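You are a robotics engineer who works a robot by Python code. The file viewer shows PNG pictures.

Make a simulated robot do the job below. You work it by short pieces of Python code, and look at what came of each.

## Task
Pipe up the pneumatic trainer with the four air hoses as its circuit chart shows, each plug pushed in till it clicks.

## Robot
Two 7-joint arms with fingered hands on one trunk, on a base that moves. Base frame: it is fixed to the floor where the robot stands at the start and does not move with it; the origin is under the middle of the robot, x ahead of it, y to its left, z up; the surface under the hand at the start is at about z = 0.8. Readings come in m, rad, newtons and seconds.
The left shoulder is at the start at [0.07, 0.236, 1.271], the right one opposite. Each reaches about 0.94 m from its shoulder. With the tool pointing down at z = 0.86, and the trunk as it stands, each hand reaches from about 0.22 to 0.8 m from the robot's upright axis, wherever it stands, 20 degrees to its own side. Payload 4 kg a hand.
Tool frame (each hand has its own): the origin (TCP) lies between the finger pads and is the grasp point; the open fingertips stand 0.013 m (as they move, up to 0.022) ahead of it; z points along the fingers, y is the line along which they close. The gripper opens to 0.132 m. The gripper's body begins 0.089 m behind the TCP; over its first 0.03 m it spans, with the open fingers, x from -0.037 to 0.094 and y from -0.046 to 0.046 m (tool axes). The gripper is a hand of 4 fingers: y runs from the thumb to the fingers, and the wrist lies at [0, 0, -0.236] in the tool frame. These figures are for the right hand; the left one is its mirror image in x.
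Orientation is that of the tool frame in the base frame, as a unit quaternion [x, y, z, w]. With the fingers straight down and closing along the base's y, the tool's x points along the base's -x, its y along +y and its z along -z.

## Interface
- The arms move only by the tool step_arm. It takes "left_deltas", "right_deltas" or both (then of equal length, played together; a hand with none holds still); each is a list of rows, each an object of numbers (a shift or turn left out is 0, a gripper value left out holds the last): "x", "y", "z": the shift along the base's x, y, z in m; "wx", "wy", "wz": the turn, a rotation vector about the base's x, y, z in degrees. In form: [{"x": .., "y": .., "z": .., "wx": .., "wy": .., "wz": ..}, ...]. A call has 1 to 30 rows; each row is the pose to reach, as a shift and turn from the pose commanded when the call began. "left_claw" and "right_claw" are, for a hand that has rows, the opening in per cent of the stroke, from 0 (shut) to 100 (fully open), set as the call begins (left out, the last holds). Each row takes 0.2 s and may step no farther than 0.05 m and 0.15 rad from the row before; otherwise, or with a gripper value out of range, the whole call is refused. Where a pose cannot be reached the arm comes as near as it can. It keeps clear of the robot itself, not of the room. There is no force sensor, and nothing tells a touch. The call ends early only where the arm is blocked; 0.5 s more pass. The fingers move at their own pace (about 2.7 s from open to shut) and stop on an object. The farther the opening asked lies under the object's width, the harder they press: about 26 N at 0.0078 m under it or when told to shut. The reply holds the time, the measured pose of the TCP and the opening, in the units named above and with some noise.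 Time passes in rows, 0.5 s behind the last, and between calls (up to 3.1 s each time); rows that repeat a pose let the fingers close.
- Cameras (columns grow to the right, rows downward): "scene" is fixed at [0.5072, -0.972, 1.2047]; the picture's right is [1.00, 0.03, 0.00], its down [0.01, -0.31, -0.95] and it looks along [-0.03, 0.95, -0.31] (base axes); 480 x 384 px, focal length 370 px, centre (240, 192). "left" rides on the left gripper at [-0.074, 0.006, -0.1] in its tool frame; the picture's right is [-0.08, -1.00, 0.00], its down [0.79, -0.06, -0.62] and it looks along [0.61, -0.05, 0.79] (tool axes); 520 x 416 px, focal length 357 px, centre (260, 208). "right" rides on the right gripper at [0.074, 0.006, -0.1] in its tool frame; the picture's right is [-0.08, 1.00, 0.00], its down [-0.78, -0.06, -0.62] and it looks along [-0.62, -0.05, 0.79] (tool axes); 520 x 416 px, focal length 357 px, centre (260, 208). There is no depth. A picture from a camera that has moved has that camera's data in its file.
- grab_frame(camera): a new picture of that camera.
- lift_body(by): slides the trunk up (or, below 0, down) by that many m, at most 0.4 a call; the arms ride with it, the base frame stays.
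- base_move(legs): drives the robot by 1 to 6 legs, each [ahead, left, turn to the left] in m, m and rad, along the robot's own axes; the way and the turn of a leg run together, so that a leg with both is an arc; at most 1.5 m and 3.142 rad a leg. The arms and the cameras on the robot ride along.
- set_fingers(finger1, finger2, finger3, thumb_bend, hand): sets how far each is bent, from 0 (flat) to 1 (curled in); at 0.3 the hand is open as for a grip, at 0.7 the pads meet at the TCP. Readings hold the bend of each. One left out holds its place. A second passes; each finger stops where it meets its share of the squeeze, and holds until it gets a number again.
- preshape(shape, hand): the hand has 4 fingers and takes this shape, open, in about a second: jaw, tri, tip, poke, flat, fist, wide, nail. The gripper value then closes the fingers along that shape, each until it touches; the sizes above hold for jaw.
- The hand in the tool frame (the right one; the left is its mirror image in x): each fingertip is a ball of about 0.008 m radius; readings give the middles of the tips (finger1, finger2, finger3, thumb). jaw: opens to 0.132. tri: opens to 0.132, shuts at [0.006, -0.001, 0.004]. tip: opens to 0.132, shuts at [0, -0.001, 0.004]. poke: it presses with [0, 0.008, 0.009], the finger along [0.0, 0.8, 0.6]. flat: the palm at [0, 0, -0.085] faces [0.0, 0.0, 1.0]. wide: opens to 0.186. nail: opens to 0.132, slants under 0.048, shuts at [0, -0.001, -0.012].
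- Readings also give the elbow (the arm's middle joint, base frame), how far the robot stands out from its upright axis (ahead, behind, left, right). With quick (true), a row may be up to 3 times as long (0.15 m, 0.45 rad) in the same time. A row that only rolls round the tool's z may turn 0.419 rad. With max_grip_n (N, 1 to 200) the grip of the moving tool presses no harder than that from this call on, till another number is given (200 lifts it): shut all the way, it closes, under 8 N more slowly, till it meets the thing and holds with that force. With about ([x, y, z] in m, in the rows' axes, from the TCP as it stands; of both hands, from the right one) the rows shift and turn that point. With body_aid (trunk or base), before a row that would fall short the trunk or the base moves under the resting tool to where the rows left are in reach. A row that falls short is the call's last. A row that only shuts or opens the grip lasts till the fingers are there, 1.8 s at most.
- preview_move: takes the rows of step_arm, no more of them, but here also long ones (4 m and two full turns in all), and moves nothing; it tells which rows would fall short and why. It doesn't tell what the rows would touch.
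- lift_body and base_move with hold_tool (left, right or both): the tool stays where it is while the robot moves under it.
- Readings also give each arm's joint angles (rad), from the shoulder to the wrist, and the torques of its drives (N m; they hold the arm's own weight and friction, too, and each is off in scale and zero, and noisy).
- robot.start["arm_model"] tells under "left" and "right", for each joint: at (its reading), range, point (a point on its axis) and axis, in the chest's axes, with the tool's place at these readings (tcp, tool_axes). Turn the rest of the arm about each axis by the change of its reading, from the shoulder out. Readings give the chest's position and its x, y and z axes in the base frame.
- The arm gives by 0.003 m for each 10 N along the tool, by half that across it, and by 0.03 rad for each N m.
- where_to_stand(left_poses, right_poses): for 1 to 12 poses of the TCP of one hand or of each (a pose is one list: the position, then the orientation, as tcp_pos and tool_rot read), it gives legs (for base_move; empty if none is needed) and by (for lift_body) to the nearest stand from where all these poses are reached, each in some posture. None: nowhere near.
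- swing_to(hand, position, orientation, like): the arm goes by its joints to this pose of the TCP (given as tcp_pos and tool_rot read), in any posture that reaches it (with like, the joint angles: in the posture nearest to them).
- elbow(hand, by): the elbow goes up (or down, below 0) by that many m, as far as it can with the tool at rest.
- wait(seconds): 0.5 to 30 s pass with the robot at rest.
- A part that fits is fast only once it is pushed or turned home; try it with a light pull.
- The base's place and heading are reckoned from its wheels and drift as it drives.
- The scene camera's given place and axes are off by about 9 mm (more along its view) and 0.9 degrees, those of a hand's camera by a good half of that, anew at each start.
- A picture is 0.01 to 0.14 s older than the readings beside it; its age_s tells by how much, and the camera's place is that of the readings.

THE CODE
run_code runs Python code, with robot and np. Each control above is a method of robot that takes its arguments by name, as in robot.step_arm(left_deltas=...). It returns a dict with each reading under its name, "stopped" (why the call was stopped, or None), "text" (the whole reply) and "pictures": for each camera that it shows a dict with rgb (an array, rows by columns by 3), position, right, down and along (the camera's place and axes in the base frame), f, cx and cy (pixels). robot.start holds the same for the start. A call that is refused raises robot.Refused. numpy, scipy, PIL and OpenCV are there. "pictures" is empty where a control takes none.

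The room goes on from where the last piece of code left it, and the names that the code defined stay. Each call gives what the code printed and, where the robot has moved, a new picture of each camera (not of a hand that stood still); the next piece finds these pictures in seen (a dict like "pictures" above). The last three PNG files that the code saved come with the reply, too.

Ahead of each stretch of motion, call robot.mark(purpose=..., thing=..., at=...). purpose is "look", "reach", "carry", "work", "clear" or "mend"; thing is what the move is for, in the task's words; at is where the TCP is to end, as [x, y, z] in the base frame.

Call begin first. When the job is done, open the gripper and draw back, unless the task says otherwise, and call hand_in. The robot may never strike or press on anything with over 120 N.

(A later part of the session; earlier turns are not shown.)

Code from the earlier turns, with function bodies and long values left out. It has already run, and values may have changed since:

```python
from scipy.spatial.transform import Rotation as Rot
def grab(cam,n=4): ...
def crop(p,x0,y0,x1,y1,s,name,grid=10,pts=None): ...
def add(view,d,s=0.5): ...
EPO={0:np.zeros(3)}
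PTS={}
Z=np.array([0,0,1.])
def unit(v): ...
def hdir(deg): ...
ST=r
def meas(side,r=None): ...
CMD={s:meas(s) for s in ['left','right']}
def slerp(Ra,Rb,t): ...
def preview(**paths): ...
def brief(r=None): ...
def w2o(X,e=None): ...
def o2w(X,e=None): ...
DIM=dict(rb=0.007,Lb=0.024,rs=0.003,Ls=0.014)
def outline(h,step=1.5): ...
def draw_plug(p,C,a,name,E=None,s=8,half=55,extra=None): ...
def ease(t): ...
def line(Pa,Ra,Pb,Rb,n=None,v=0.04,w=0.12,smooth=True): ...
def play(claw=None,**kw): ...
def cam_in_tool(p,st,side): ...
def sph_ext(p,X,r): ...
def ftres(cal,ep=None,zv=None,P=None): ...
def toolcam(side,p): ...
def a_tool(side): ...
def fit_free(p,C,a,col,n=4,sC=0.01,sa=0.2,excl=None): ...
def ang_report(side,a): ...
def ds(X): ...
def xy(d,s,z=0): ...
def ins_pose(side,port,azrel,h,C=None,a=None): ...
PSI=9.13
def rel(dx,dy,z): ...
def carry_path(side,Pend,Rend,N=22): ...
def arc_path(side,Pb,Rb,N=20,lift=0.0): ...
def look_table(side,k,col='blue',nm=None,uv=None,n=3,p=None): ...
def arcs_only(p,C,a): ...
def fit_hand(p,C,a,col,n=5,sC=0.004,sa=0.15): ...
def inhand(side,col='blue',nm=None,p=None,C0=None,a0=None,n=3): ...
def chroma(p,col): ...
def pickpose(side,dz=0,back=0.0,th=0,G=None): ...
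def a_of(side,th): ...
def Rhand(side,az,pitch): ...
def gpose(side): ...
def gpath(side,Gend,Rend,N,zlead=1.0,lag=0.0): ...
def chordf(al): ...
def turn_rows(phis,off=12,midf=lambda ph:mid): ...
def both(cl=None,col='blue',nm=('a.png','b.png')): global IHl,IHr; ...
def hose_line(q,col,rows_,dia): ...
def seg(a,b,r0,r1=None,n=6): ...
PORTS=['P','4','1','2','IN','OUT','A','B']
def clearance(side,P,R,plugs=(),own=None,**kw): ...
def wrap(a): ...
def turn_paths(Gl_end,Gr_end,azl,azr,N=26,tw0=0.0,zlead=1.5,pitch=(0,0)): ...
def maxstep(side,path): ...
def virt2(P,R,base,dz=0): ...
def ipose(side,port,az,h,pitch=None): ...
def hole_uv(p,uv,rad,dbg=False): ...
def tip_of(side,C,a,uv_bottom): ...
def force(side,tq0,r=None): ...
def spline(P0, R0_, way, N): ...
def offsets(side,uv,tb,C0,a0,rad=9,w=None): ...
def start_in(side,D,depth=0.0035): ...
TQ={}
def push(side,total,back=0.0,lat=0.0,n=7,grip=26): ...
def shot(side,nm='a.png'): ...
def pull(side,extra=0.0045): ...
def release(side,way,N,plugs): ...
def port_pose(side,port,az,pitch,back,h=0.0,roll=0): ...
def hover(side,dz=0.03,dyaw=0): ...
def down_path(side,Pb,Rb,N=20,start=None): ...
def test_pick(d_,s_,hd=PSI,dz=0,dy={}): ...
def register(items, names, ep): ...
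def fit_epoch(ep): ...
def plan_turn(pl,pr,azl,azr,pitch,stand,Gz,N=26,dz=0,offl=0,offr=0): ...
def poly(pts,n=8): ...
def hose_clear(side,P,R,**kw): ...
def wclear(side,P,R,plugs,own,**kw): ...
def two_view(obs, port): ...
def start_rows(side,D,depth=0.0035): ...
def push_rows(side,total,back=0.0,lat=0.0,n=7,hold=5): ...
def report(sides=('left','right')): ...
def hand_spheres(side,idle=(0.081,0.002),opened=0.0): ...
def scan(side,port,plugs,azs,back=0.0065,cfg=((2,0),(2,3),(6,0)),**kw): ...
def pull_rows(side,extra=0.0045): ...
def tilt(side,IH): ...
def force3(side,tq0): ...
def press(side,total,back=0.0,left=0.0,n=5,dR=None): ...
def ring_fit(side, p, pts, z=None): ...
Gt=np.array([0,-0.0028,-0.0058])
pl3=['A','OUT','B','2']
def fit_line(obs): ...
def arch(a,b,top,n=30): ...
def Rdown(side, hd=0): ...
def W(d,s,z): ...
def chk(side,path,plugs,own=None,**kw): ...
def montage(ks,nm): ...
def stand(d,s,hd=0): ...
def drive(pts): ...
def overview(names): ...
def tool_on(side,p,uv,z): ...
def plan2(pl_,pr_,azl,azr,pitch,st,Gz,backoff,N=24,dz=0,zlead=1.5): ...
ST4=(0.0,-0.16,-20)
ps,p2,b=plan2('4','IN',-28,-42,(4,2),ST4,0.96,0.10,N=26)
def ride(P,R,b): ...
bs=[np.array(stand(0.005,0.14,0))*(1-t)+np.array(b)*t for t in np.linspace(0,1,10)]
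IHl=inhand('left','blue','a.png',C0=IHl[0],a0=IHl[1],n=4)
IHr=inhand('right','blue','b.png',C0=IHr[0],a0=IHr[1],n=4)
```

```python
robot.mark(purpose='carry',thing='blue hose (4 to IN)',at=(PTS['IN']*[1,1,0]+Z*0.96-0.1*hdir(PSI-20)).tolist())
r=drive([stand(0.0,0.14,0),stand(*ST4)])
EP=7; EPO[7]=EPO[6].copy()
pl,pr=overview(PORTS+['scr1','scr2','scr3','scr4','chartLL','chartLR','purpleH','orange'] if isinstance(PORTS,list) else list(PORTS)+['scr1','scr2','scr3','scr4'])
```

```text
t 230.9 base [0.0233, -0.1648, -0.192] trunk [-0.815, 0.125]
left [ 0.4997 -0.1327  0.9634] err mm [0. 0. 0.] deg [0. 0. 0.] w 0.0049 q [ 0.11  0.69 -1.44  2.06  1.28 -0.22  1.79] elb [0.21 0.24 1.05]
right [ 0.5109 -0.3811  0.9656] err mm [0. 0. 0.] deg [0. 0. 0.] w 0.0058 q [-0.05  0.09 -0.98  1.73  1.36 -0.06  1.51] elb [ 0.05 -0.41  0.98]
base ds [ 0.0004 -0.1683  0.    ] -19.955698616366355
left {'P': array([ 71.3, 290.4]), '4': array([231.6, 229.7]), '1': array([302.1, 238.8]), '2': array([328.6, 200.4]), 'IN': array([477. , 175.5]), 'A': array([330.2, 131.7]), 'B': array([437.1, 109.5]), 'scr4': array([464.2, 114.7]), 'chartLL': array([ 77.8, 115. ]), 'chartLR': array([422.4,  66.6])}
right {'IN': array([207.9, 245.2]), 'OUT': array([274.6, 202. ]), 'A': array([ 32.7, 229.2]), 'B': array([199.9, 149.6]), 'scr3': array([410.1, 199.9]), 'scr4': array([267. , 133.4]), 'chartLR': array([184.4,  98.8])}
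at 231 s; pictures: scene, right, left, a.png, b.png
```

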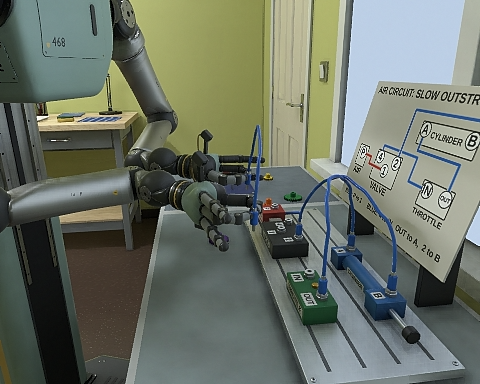

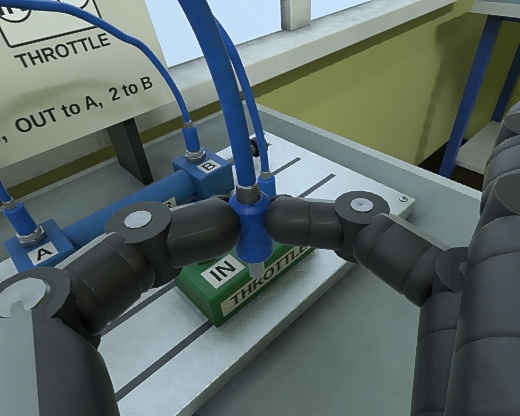

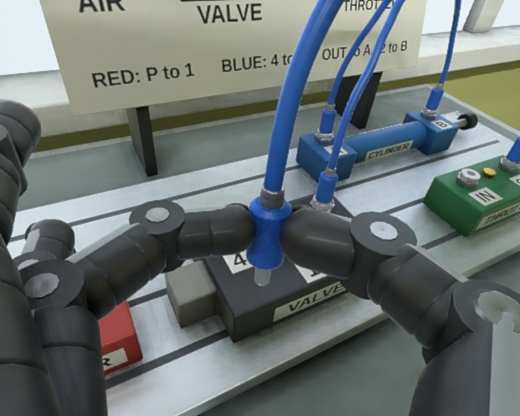

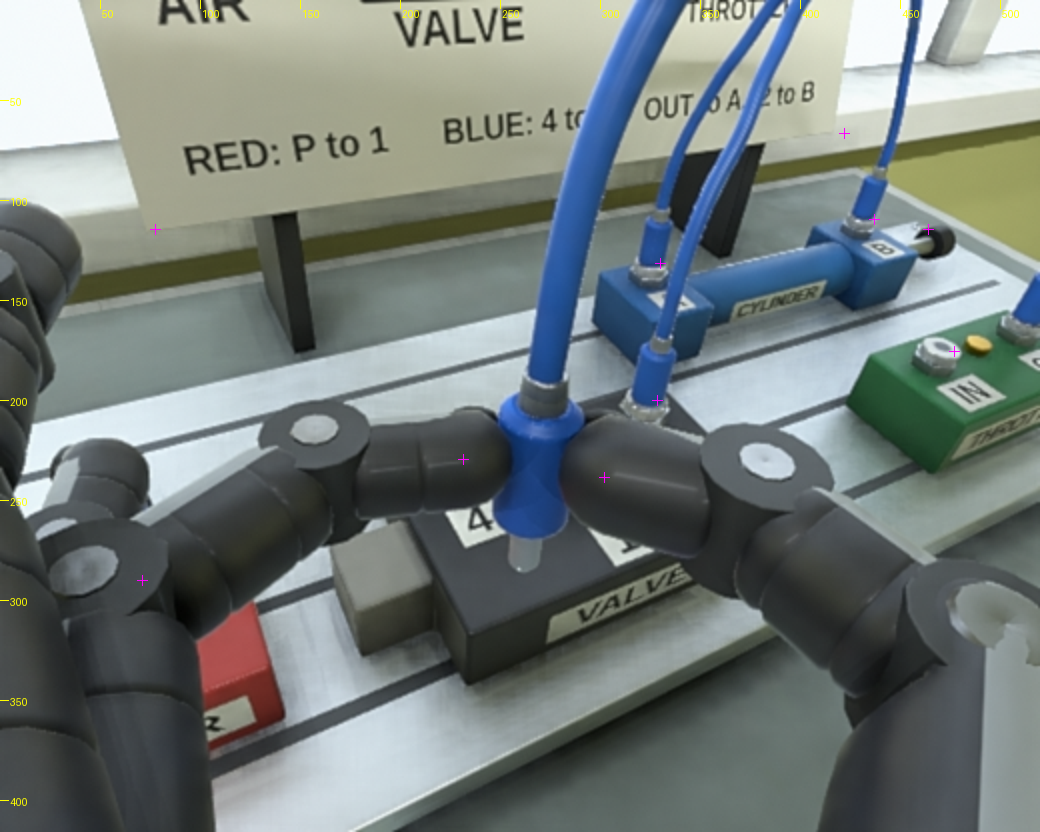

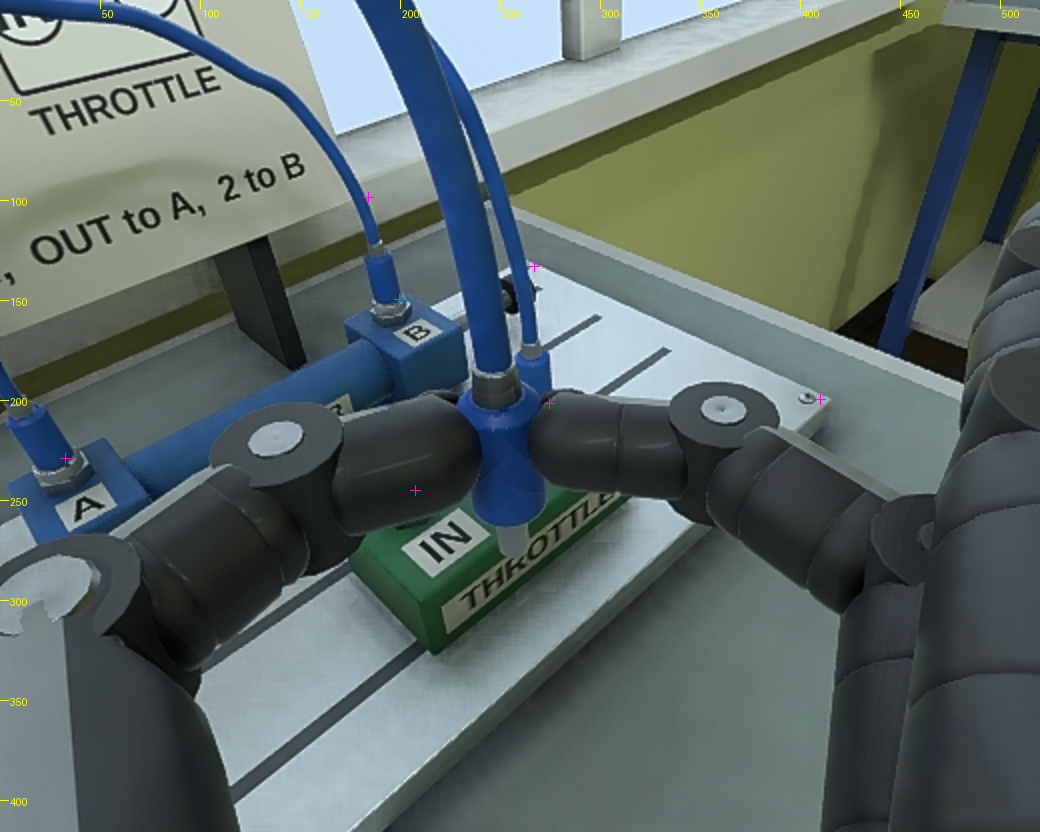

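```python
print(hole_uv(pl,(468.5,173.5),4))
add('e7l',{'IN':(468.5,173.3)},0.6); add('e7l',{'chartLL':(72.5,114),'A':(325.5,131.8),'B':(431,109.3),'2':(323.5,200)},1.5)
add('e7r',{'scr3':(404,199)},0.6); add('e7r',{'A':(29,229.5),'B':(194.3,149.8)},1.5)
fit_epoch(7)
print(ST['left_fingertips'],ST['right_fingertips'])
idl=tuple(ST['left_fingertips'][2][1:]); idr=tuple(ST['right_fingertips'][2][1:])
scan('left','4',pl3,[-36,-32,-28,-24,-20],back=0.005,cfg=((2,0),(3,1.5),(4,2)),idle=idl)
scan('right','IN',pl3,[-52,-48,-45,-42,-39],back=0.006,cfg=((2,0),(2,2),(4,2)),idle=idr)
```

```text
(np.float64(470.4884582886909), np.float64(175.5412191531433), np.float64(37.59037328094303))
epoch 7 [-0.0004 -0.0046  0.0014] rms 1.0467345321886177
[[-0.0228, 0.0778, 0.0038], [0.0003, 0.0086, -0.0098], [0.0226, 0.0784, 0.0037], [0.0, -0.0152, -0.0116]] [[0.0231, 0.0845, 0.0016], [-0.0005, 0.0087, -0.011], [-0.0228, 0.0887, -0.001], [-0.0005, -0.0163, -0.0125]]
left 4 ['A', 'OUT', 'B', '2'] {'idle': (0.0784, 0.0037)}
  p2 r0 -36:-0.2(box1) -32:0.7(box1) -28:2.5(box1) -24:2.8(box1) -20:1.6(box1)
  p3 r1 -36:1.9(box1) -32:2.6(box1) -28:3.7(box1) -24:3.7(box1) -20:2.7(box1)
  p4 r2 -36:3.4(box1) -32:3.9(box1) -28:4.4(box1) -24:4.2(box1) -20:3.1(box1)
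right IN ['A', 'OUT', 'B', '2'] {'idle': (0.0887, -0.001)}
  p2 r0 -52:20.0 -48:20.7 -45:18.5 -42:15.0 -39:11.4
  p2 r2 -52:19.8 -48:20.2 -45:19.9 -42:16.5 -39:13.1
  p4 r2 -52:20.5 -48:20.5 -45:20.3 -42:16.9 -39:13.5
at 231 s; pictures: none, as the robot has not moved
```

```python
def ipose2(side,port,az,h,pitch,roll=0):
    C,a=(IHl if side=='left' else IHr)[:2]
    R=Rhand(side,PSI+az-np.degrees(EPO[EP][2]),pitch)@Rot.from_rotvec([0,0,np.radians(roll)*(1 if side=='left' else -1)]).as_matrix()
    return w2o(PTS[port])+Z*h-R@(C+a*(DIM['Lb']/2+DIM['Ls'])),R
ps={}
for s,port,az,pt,ro in [('left','4',-27,3,1),('right','IN',-42,2,0)]:
    P,R=ipose2(s,port,az,0.011,pt,ro); P0,R0_=CMD[s]
    ps[s]=spline(P0,R0_,[(P0+(P-P0)*np.array([0.8,0.8,0.55]),slerp(R0_,R,0.8)),(P,R)],7); chk(s,ps[s],pl3,port)
x=preview(**ps)['text'].split('\n')[0]; print(x)
if 'every row' in x:
    robot.mark(purpose='carry',thing='blue hose (4 to IN)',at=ps['right'][-1][0].tolist())
    r=play(**ps,max_grip_n=12); brief()
    IHl=inhand('left','blue',None,C0=IHl[0],a0=IHl[1],n=4)
    IHr=inhand('right','blue',None,C0=IHr[0],a0=IHr[1],n=4)
    crop(IHl[2],200,185,330,365,6,'a.png'); crop(IHr[2],190,180,320,360,6,'b.png')
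```

```text
left solid 72 64 56 48 40 31 25
left hose 133 116 98 83 71 63 60 (np.float64(0.023), np.float64(0.006))
right solid 113 98 79 64 51 37 26
right hose 108 93 76 61 51 46 42 (np.float64(0.023), np.float64(0.001))
every row is in reach
t 233.5 base [0.0233, -0.1648, -0.192] trunk [-0.815, 0.125]
left [ 0.5992 -0.1455  0.9017] err mm [-1.3 -0.9 -0.6] deg [ 0.18  0.08 -0.1 ] w 0.004 q [ 0.2   0.57 -1.27  1.67  1.04 -0.2   2.05] elb [0.23 0.2  1.04]
right [ 0.6114 -0.3947  0.9036] err mm [ 0.3 -1.9  0.5] deg [-0.24  0.01  0.42] w 0.0047 q [ 0.1  -0.1  -0.72  1.27  1.11  0.05  1.71] elb [ 0.11 -0.36  1.  ]
left C [ 0.0049 -0.0032 -0.0059] lean 2.8 side -0.3 res 0.07 49 px [267.8 232.2] tip px [262.  279.1]
right C [-0.0051 -0.0036 -0.0073] lean 4.4 side 0.1 res 0.07 45 px [252.7 226.2] tip px [258.3 271.7]
at 234 s; pictures: scene, right, left, a.png, b.png
```

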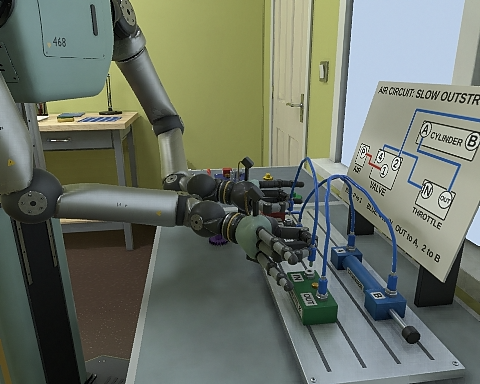

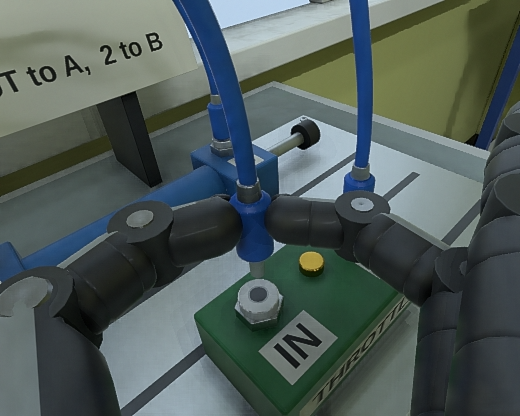

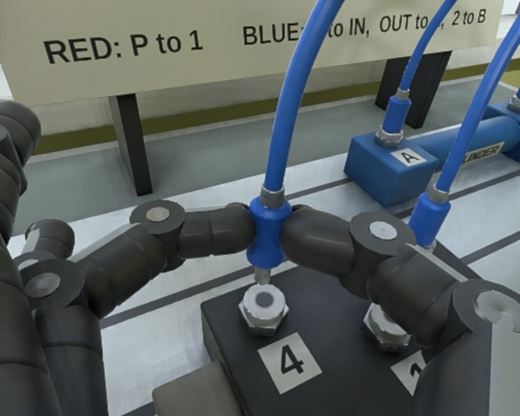

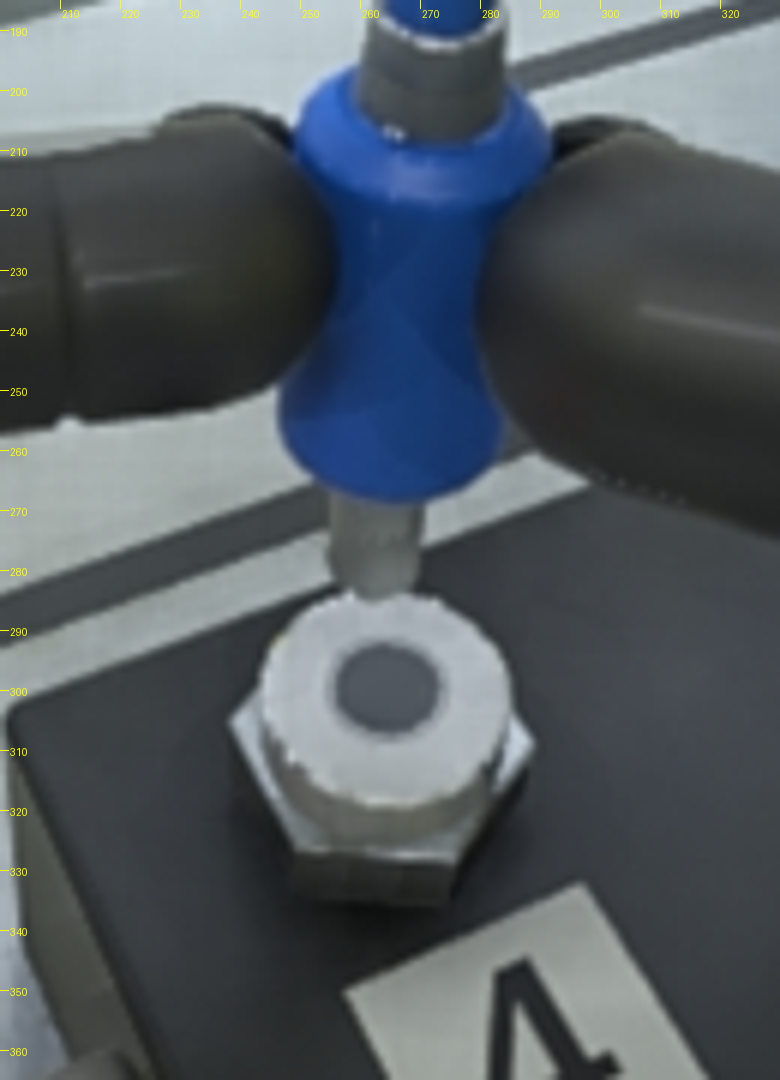

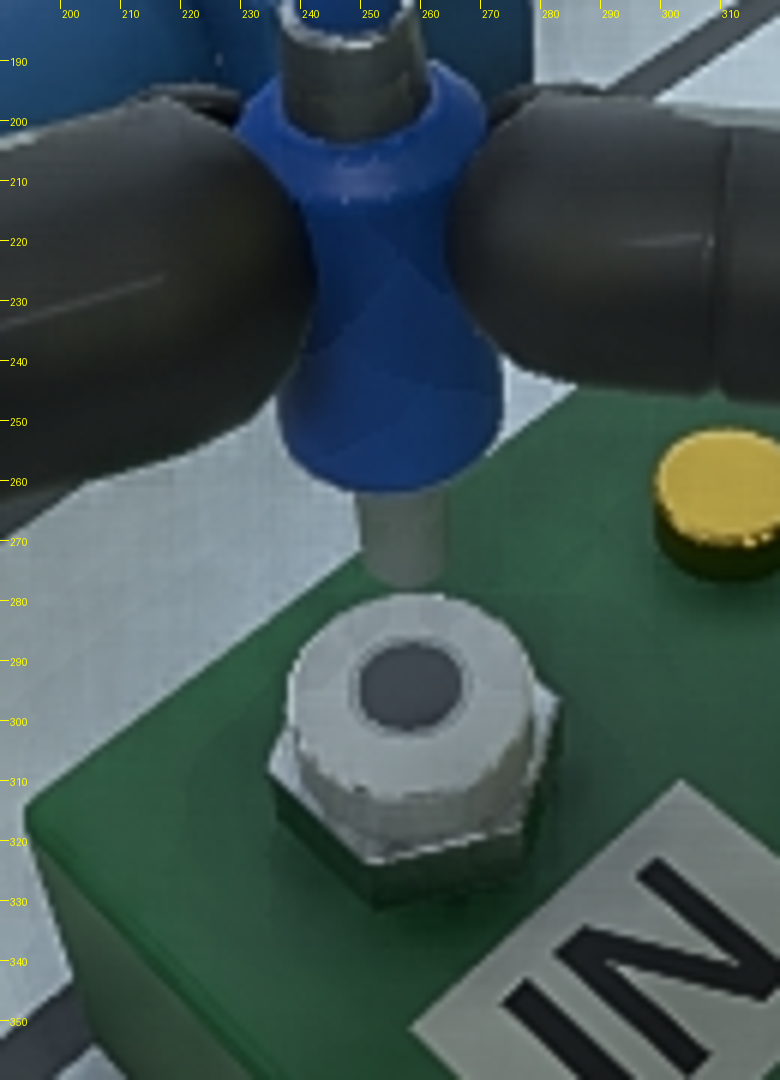

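```python
Dl=offsets('left',(264.5,299.5),(262.2,284.8),np.array([0.005,-0.0032,-0.0059]),a_of('left',2.5))
Dr=offsets('right',(258.5,294.2),(257.5,278),np.array([-0.0056,-0.0036,-0.0068]),a_of('right',2.0))
for s,D in [('left',Dl),('right',Dr)]:
    R=CMD[s][1]; h=unit([R[0,2],R[1,2],0]); print(s,'fwd %.1f lat(y) %.1f z %.1f'%(D@h*1000,D@R[:,1]*1000,D[2]*1000))
p=grab('scene',6); crop(p,285,235,345,305,12,'a.png')
```

```text
left hole px [264.5 299.9 225.5] ring px expected 41.4 tip [ 0.0305 -0.0034 -0.0049] model [ 0.0303 -0.0032 -0.0048] hole-tip [ -1.7  -1.2 -11.1]
right hole px [258.4 294.6 213.2] ring px expected 41.1 tip [-0.0308 -0.0039 -0.0058] model [-0.0309 -0.0036 -0.0059] hole-tip [ -0.9   1.2 -11.6]
left fwd -1.2 lat(y) -1.8 z -11.1
right fwd -1.4 lat(y) -0.5 z -11.6
at 234 s; pictures: a.png
```

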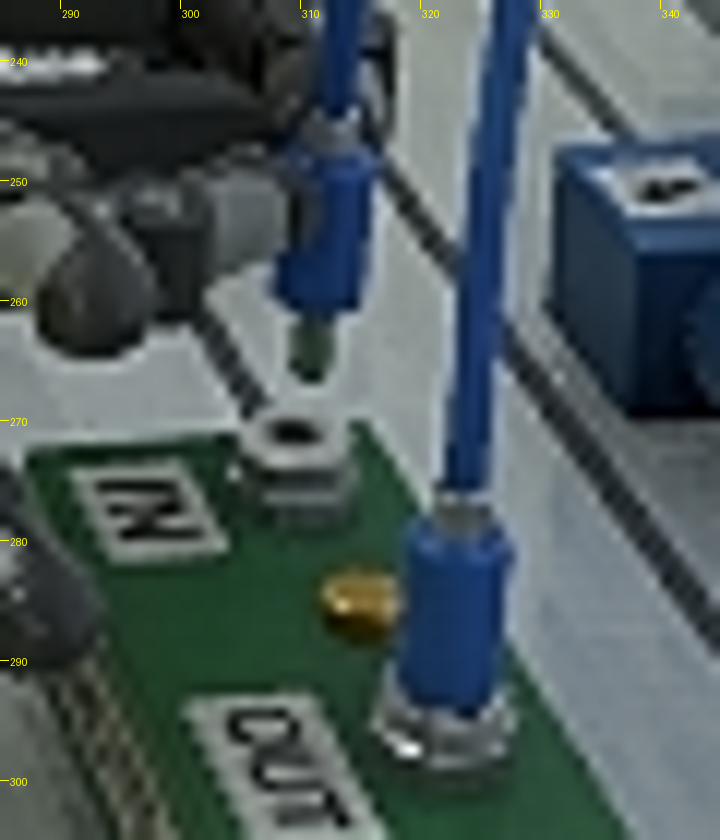

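```python
Dr=np.array([-0.0012,0.0013,-0.0114])
robot.mark(purpose='work',thing='blue hose plugs into ports 4 and IN',at=(CMD['right'][0]+Dr-Z*0.0145).tolist())
for s in ['left','right']: TQ[s]=np.array(ST[s+'_joint torques'])
r=play(left=start_rows('left',Dl),right=start_rows('right',Dr)); report()
shot('left','a.png'); shot('right','b.png')
```

```text
left force 2.3 err [-1.8 -0.8  1.2] w 0.004 z 0.8889
right force 3.1 err [-0.3  0.2  0.8] w 0.0043 z 0.889
at 235 s; pictures: scene, right, left, a.png, b.png
```

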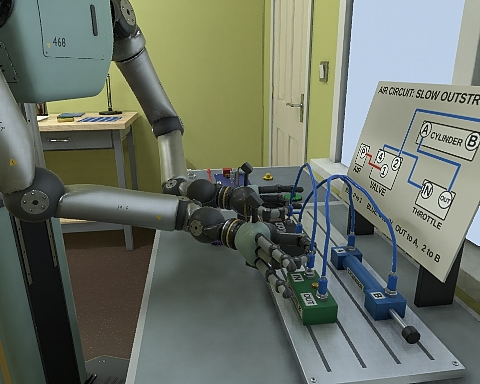

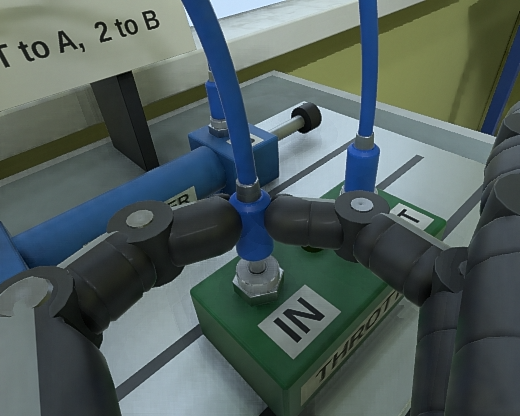

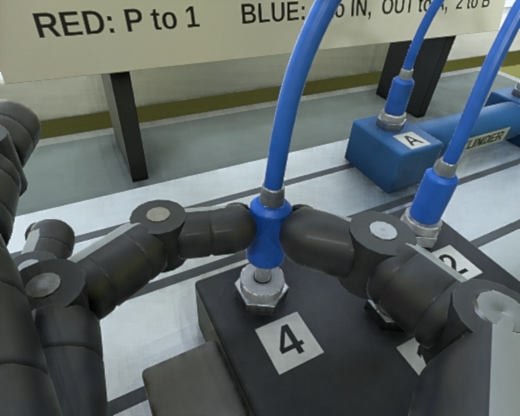

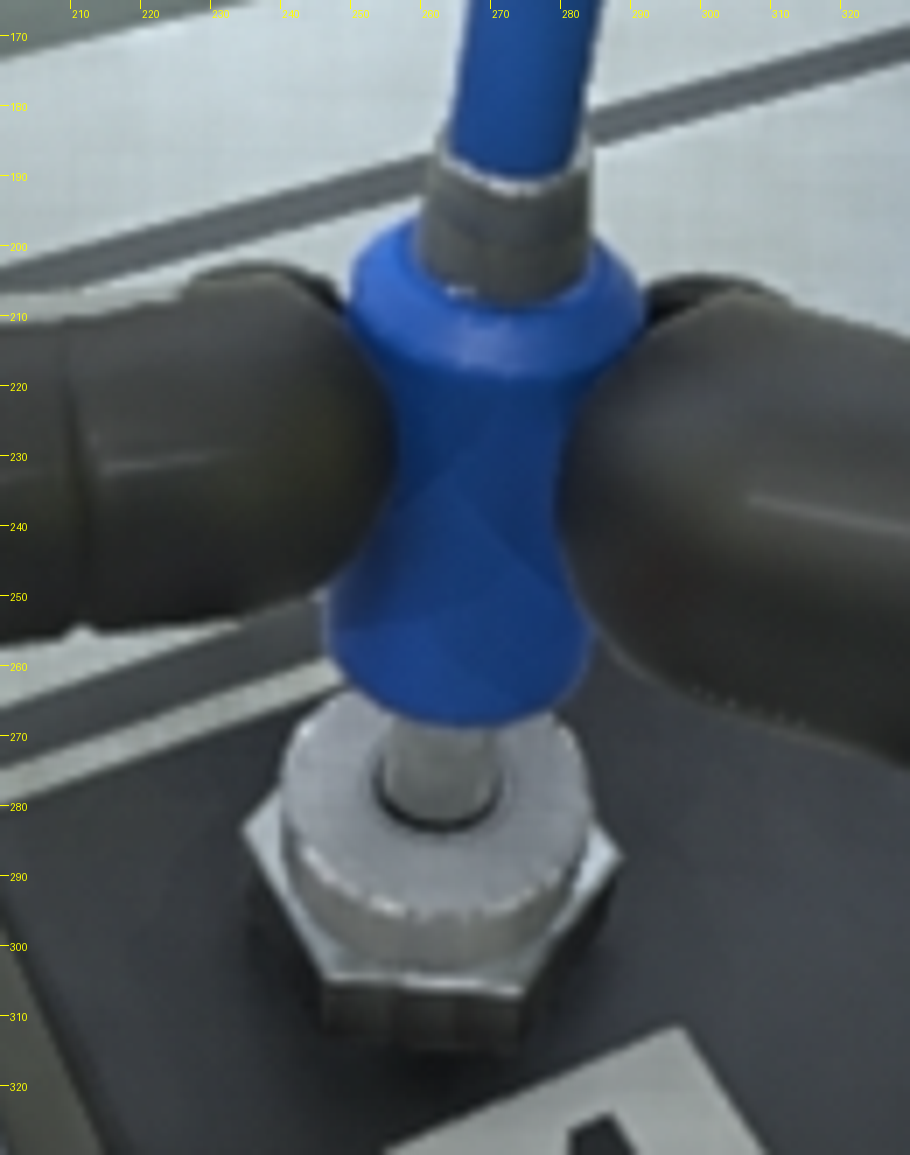

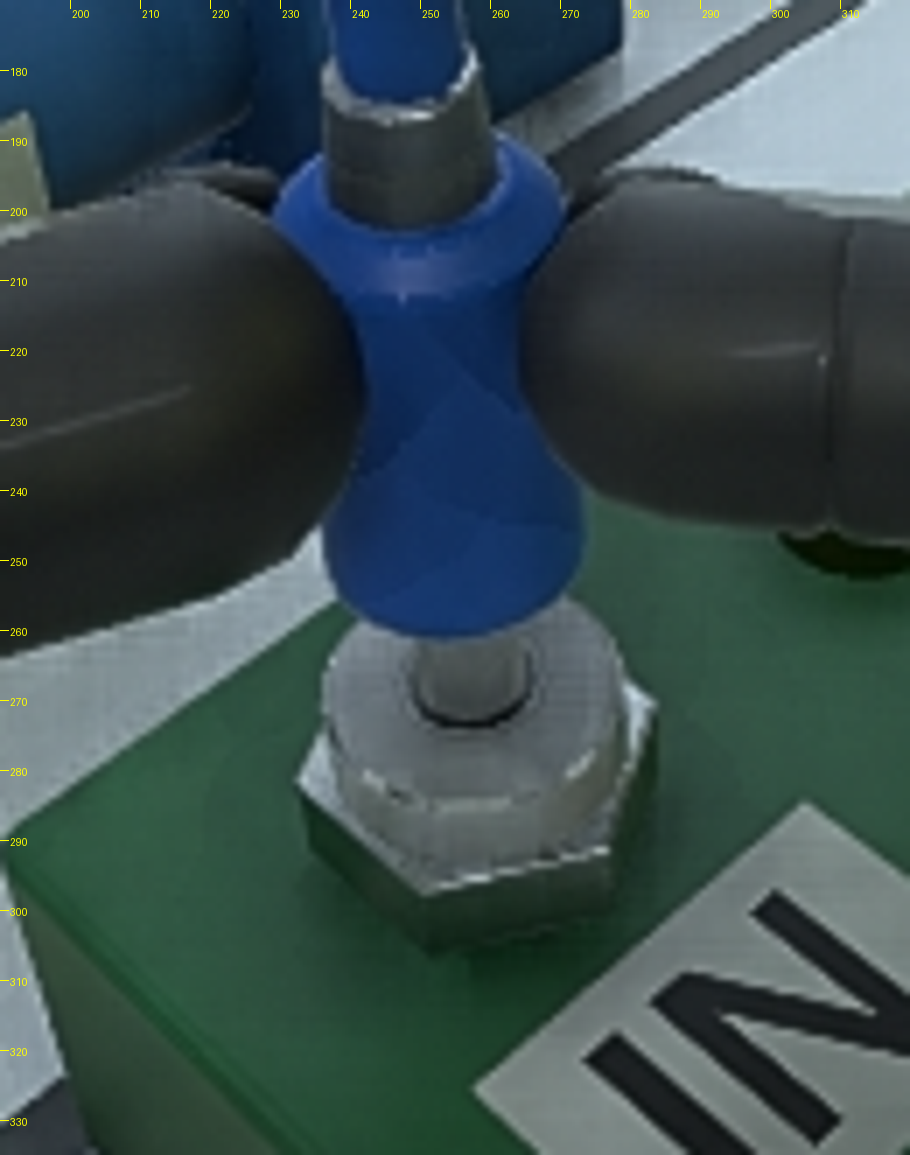

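```python
r=play(left=push_rows('left',0.0185,back=0.0),right=push_rows('right',0.0185,back=0.0),max_grip_n=26); report()
for s in ['left','right']: print(force3(s,TQ[s]),ST[s+'_fingertips'])
shot('left','a.png'); shot('right','b.png')
```

```text
left force 15.7 err [-1.9  1.4  9.1] w 0.0022 z 0.8783
right force 15.2 err [-1.2 -0.   8.5] w 0.0035 z 0.8782
F on hand fwd 2.5 left -3.7 up 16.4 [[-0.023, 0.0779, 0.0028], [0.0003, 0.0086, -0.0098], [0.023, 0.0782, 0.0032], [0.0002, -0.0147, -0.0104]]
F on hand fwd 0.6 left 0.6 up 15.3 [[0.0226, 0.0824, 0.0023], [-0.0008, 0.0085, -0.0099], [-0.023, 0.0773, 0.0025], [-0.0003, -0.0152, -0.0109]]
at 238 s; pictures: scene, right, left, a.png, b.png
```

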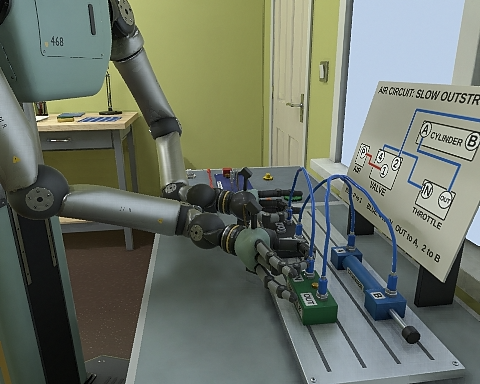

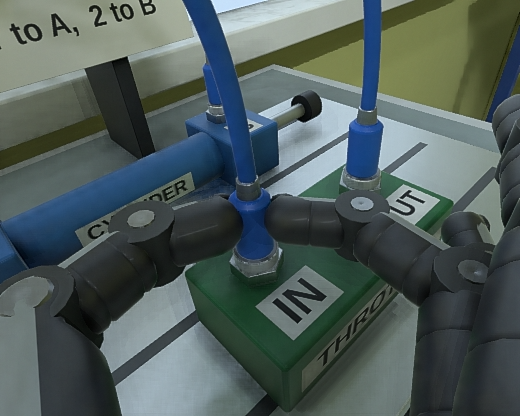

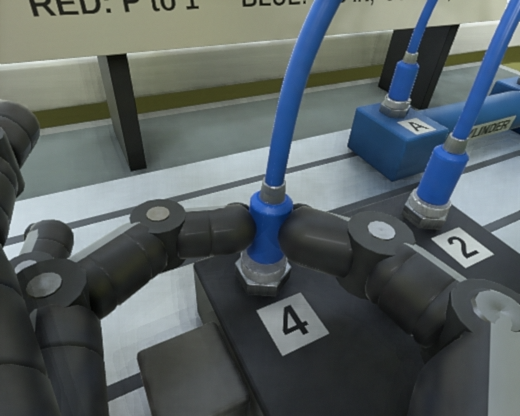

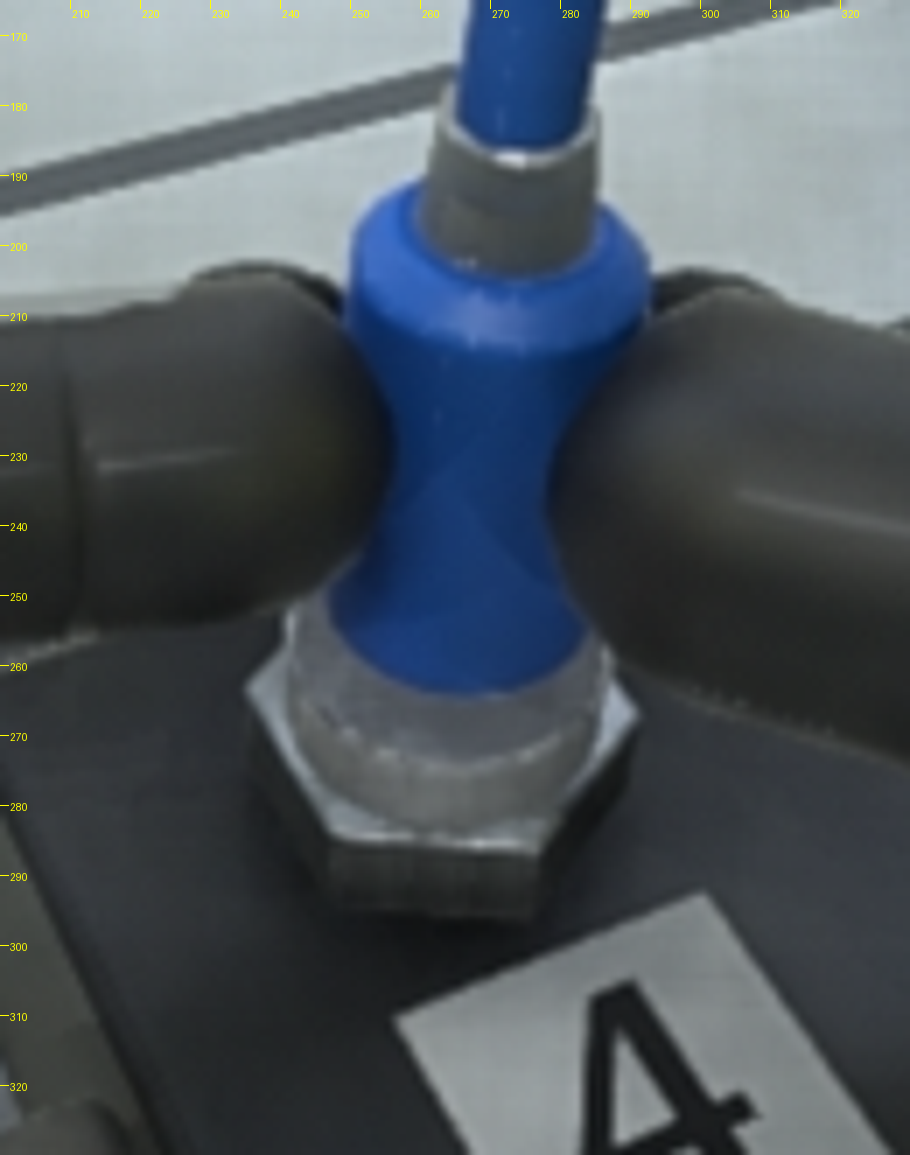

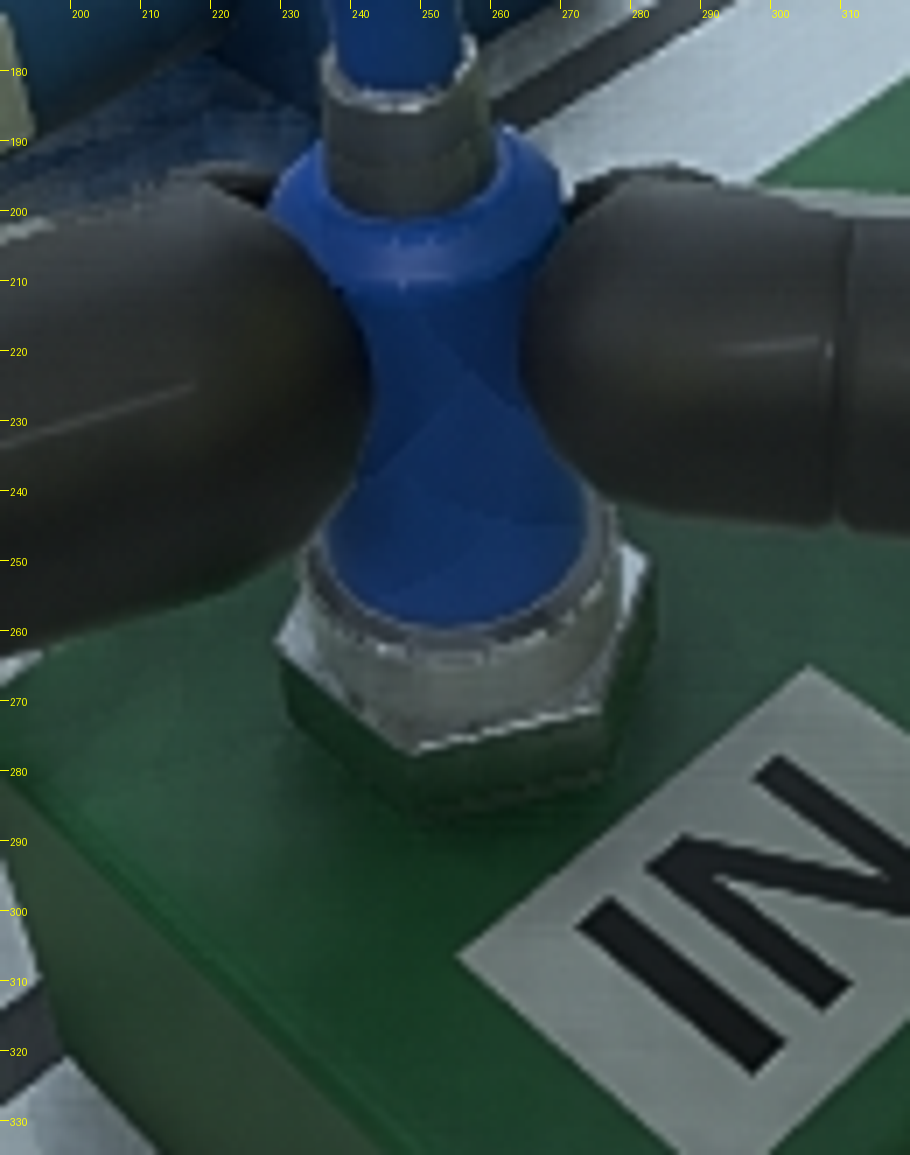

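```python
Pm,Rm=meas('left'); print(wclear('left',Pm,Rm,pl3,'4',idle=(0.078,0.003)),wclear('left',Pm-0.003*Z,Rm,pl3,'4',idle=(0.078,0.003)))
P,R=CMD['left']; h=unit([R[0,2],R[1,2],0]); lf=np.cross(Z,h)
r=play(left=[(P-lf*0.001*min(1,t*2)-Z*0.0045*t,R) for t in [0.33,0.66,1]],right=pull_rows('right',0.005)); report()
for s in ['left','right']: print(force3(s,TQ[s]))
shot('left','a.png'); shot('right','b.png')
```

```text
(np.float64(0.0035841071129567408), 'box1', np.int64(17)) (np.float64(0.0014273573700181782), 'box1', np.int64(17))
left force 22.4 err [-0.1 -0.5 11.4] w 0.0031 z 0.8761
right force -9.2 err [-1.2 -0.1 -4. ] w 0.0023 z 0.8792
F on hand fwd 1.3 left -3.7 up 23.2
F on hand fwd 3.1 left 3.2 up -9.1
at 239 s; pictures: scene, right, left, a.png, b.png
```

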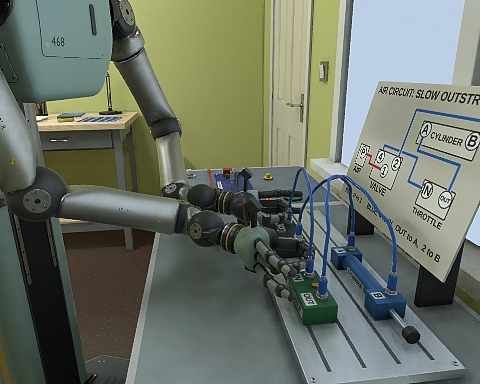

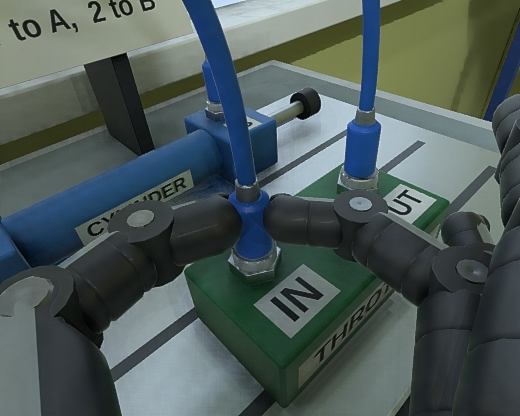

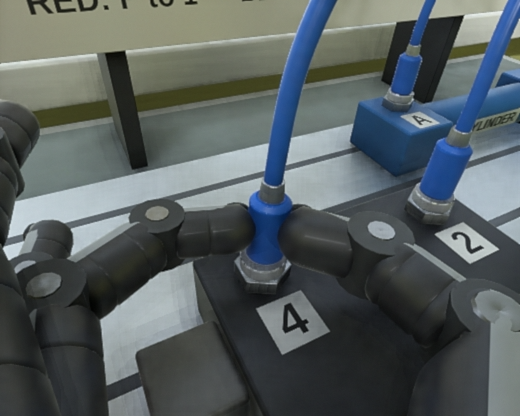

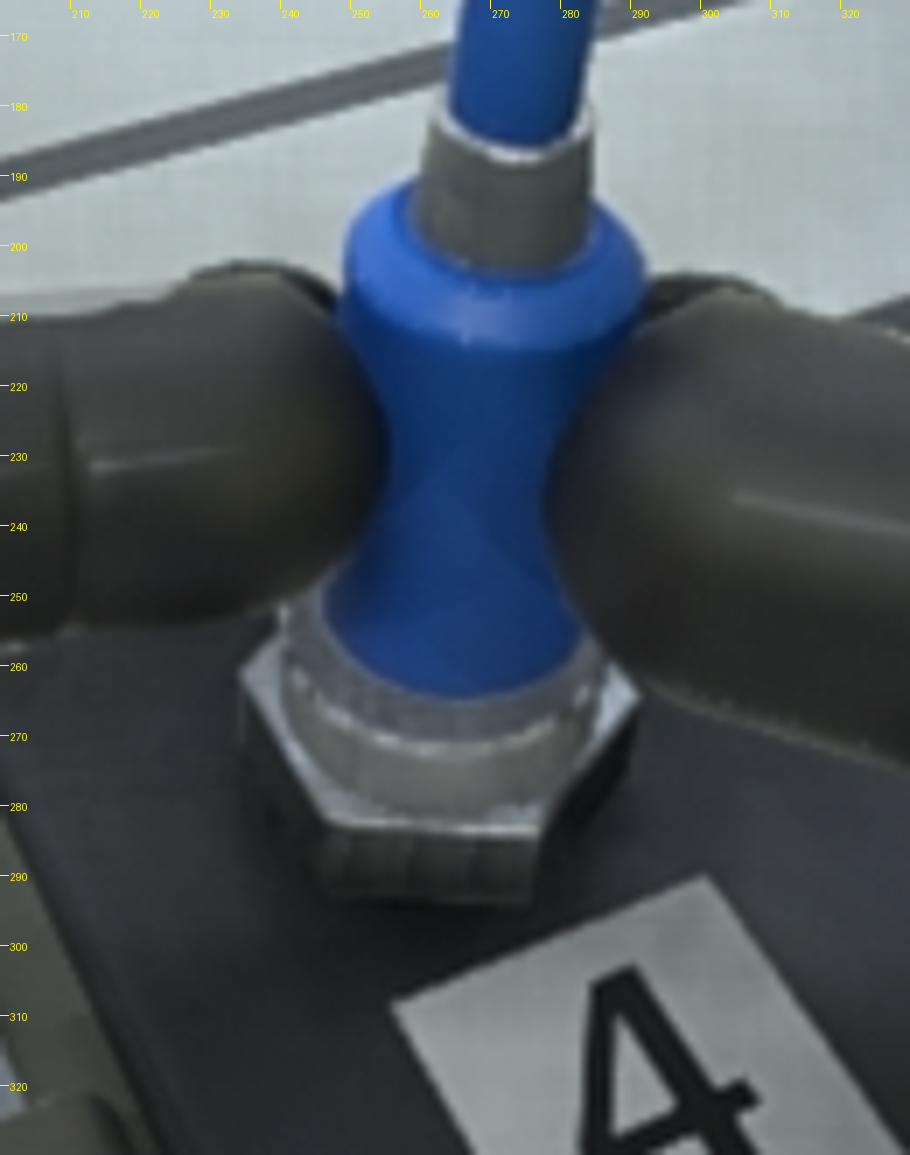

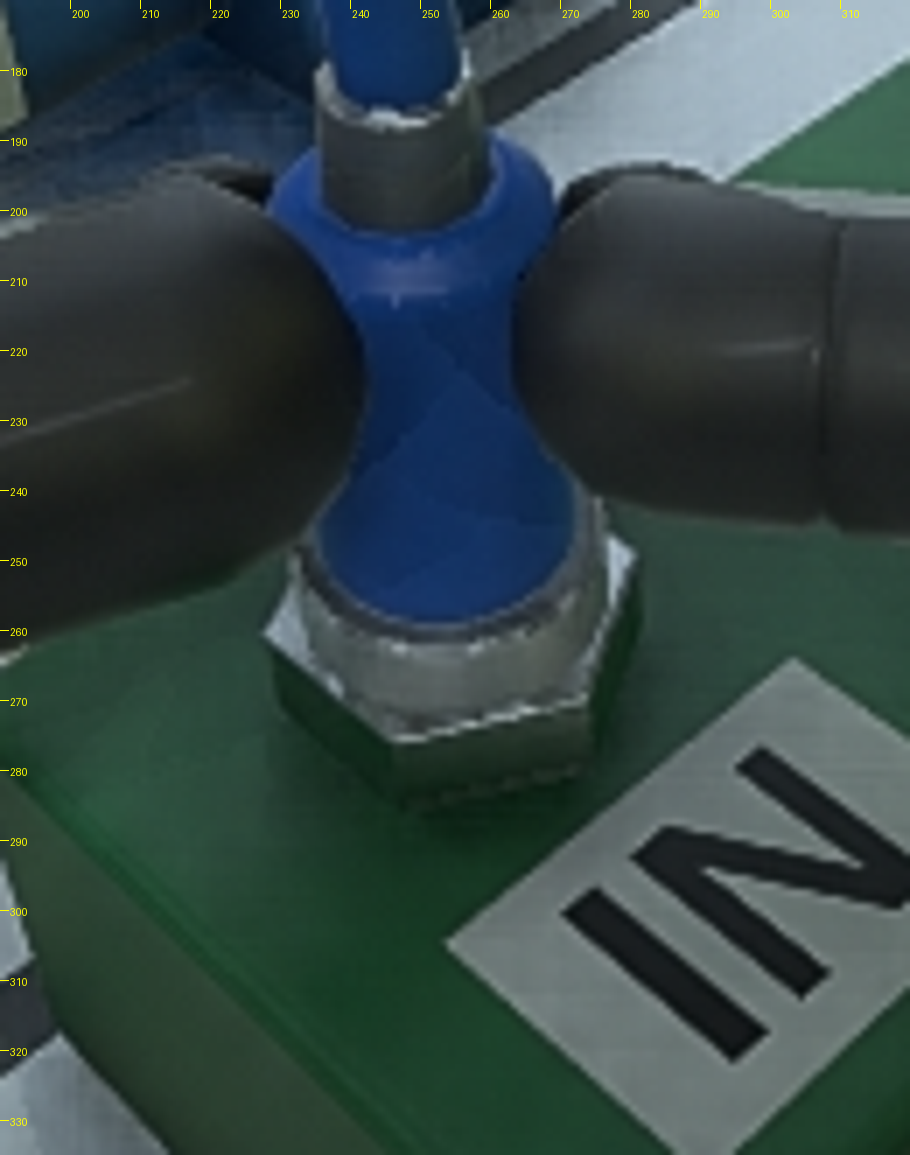

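```python
P,R=CMD['left']; G=P+R@Gt; R2=R@Rot.from_rotvec([0,0,np.radians(2.2)]).as_matrix(); Pr,Rr=CMD['right']
r=play(left=[(G-slerp(R,R2,t)@Gt,slerp(R,R2,t)) for t in [0.5,1,1]],right=[(Pr-Z*0.004*t,Rr) for t in [0.5,1,1]]); report()
print(force3('left',TQ['left']))
shot('left','a.png')
```

```text
left force 19.8 err [-0.2 -0.6 10.9] w 0.0031 z 0.8757
right force -0.6 err [-1.2 -0.2 -0.1] w 0.0023 z 0.8791
F on hand fwd 2.5 left -3.8 up 20.5
at 239 s; pictures: scene, right, left, a.png
```

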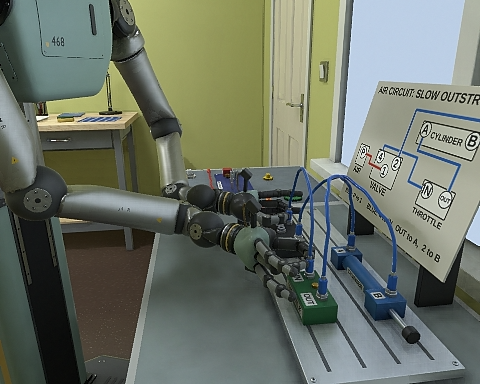

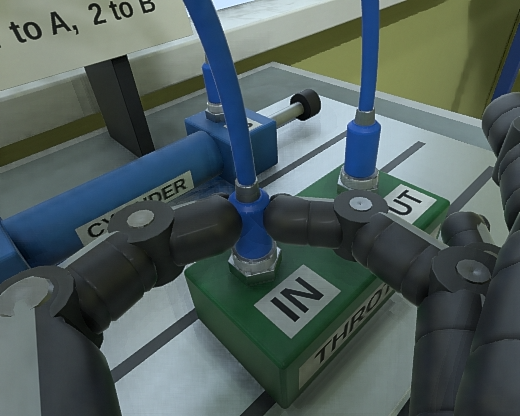

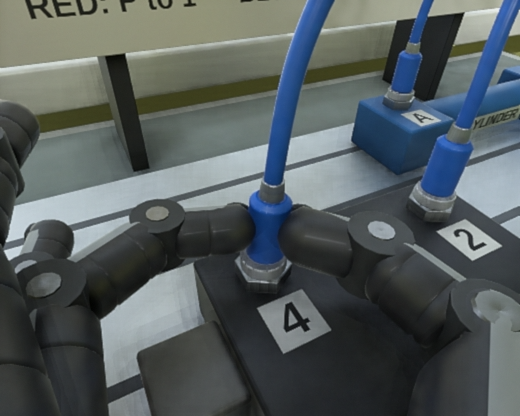

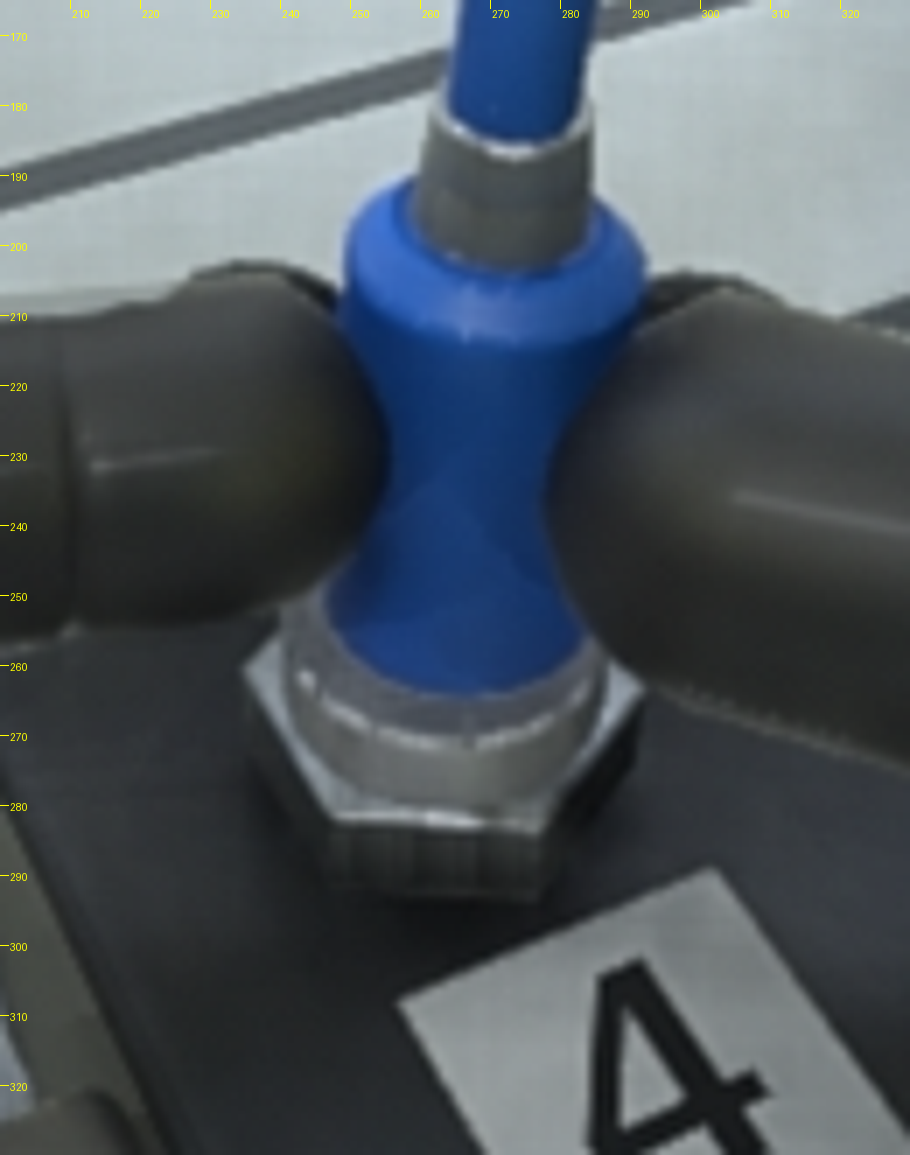

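```python
robot.mark(purpose='work',thing='blue hose plug in port 4 (pull test)',at=meas('left')[0].tolist())
P,R=CMD['left']; G=P+R@Gt; R2=R@Rot.from_rotvec([0,0,np.radians(-2.2)]).as_matrix()
rows=[(G+(x[0]-P)-Rr_@Gt,Rr_) for x,t in zip(pull_rows('left',0.0055),[0.4,0.8,1]) for Rr_ in [slerp(R,R2,t)]]
r=play(left=rows); report(); print(force3('left',TQ['left']))
shot('left','a.png')
```

```text
left force -9.7 err [-0.4  0.7 -2. ] w 0.0029 z 0.8791
right force -0.2 err [ 0.  -0.   0.1] w 0.0029 z 0.8793
F on hand fwd -2.4 left 1.8 up -9.9
at 240 s; pictures: scene, right, left, a.png
```

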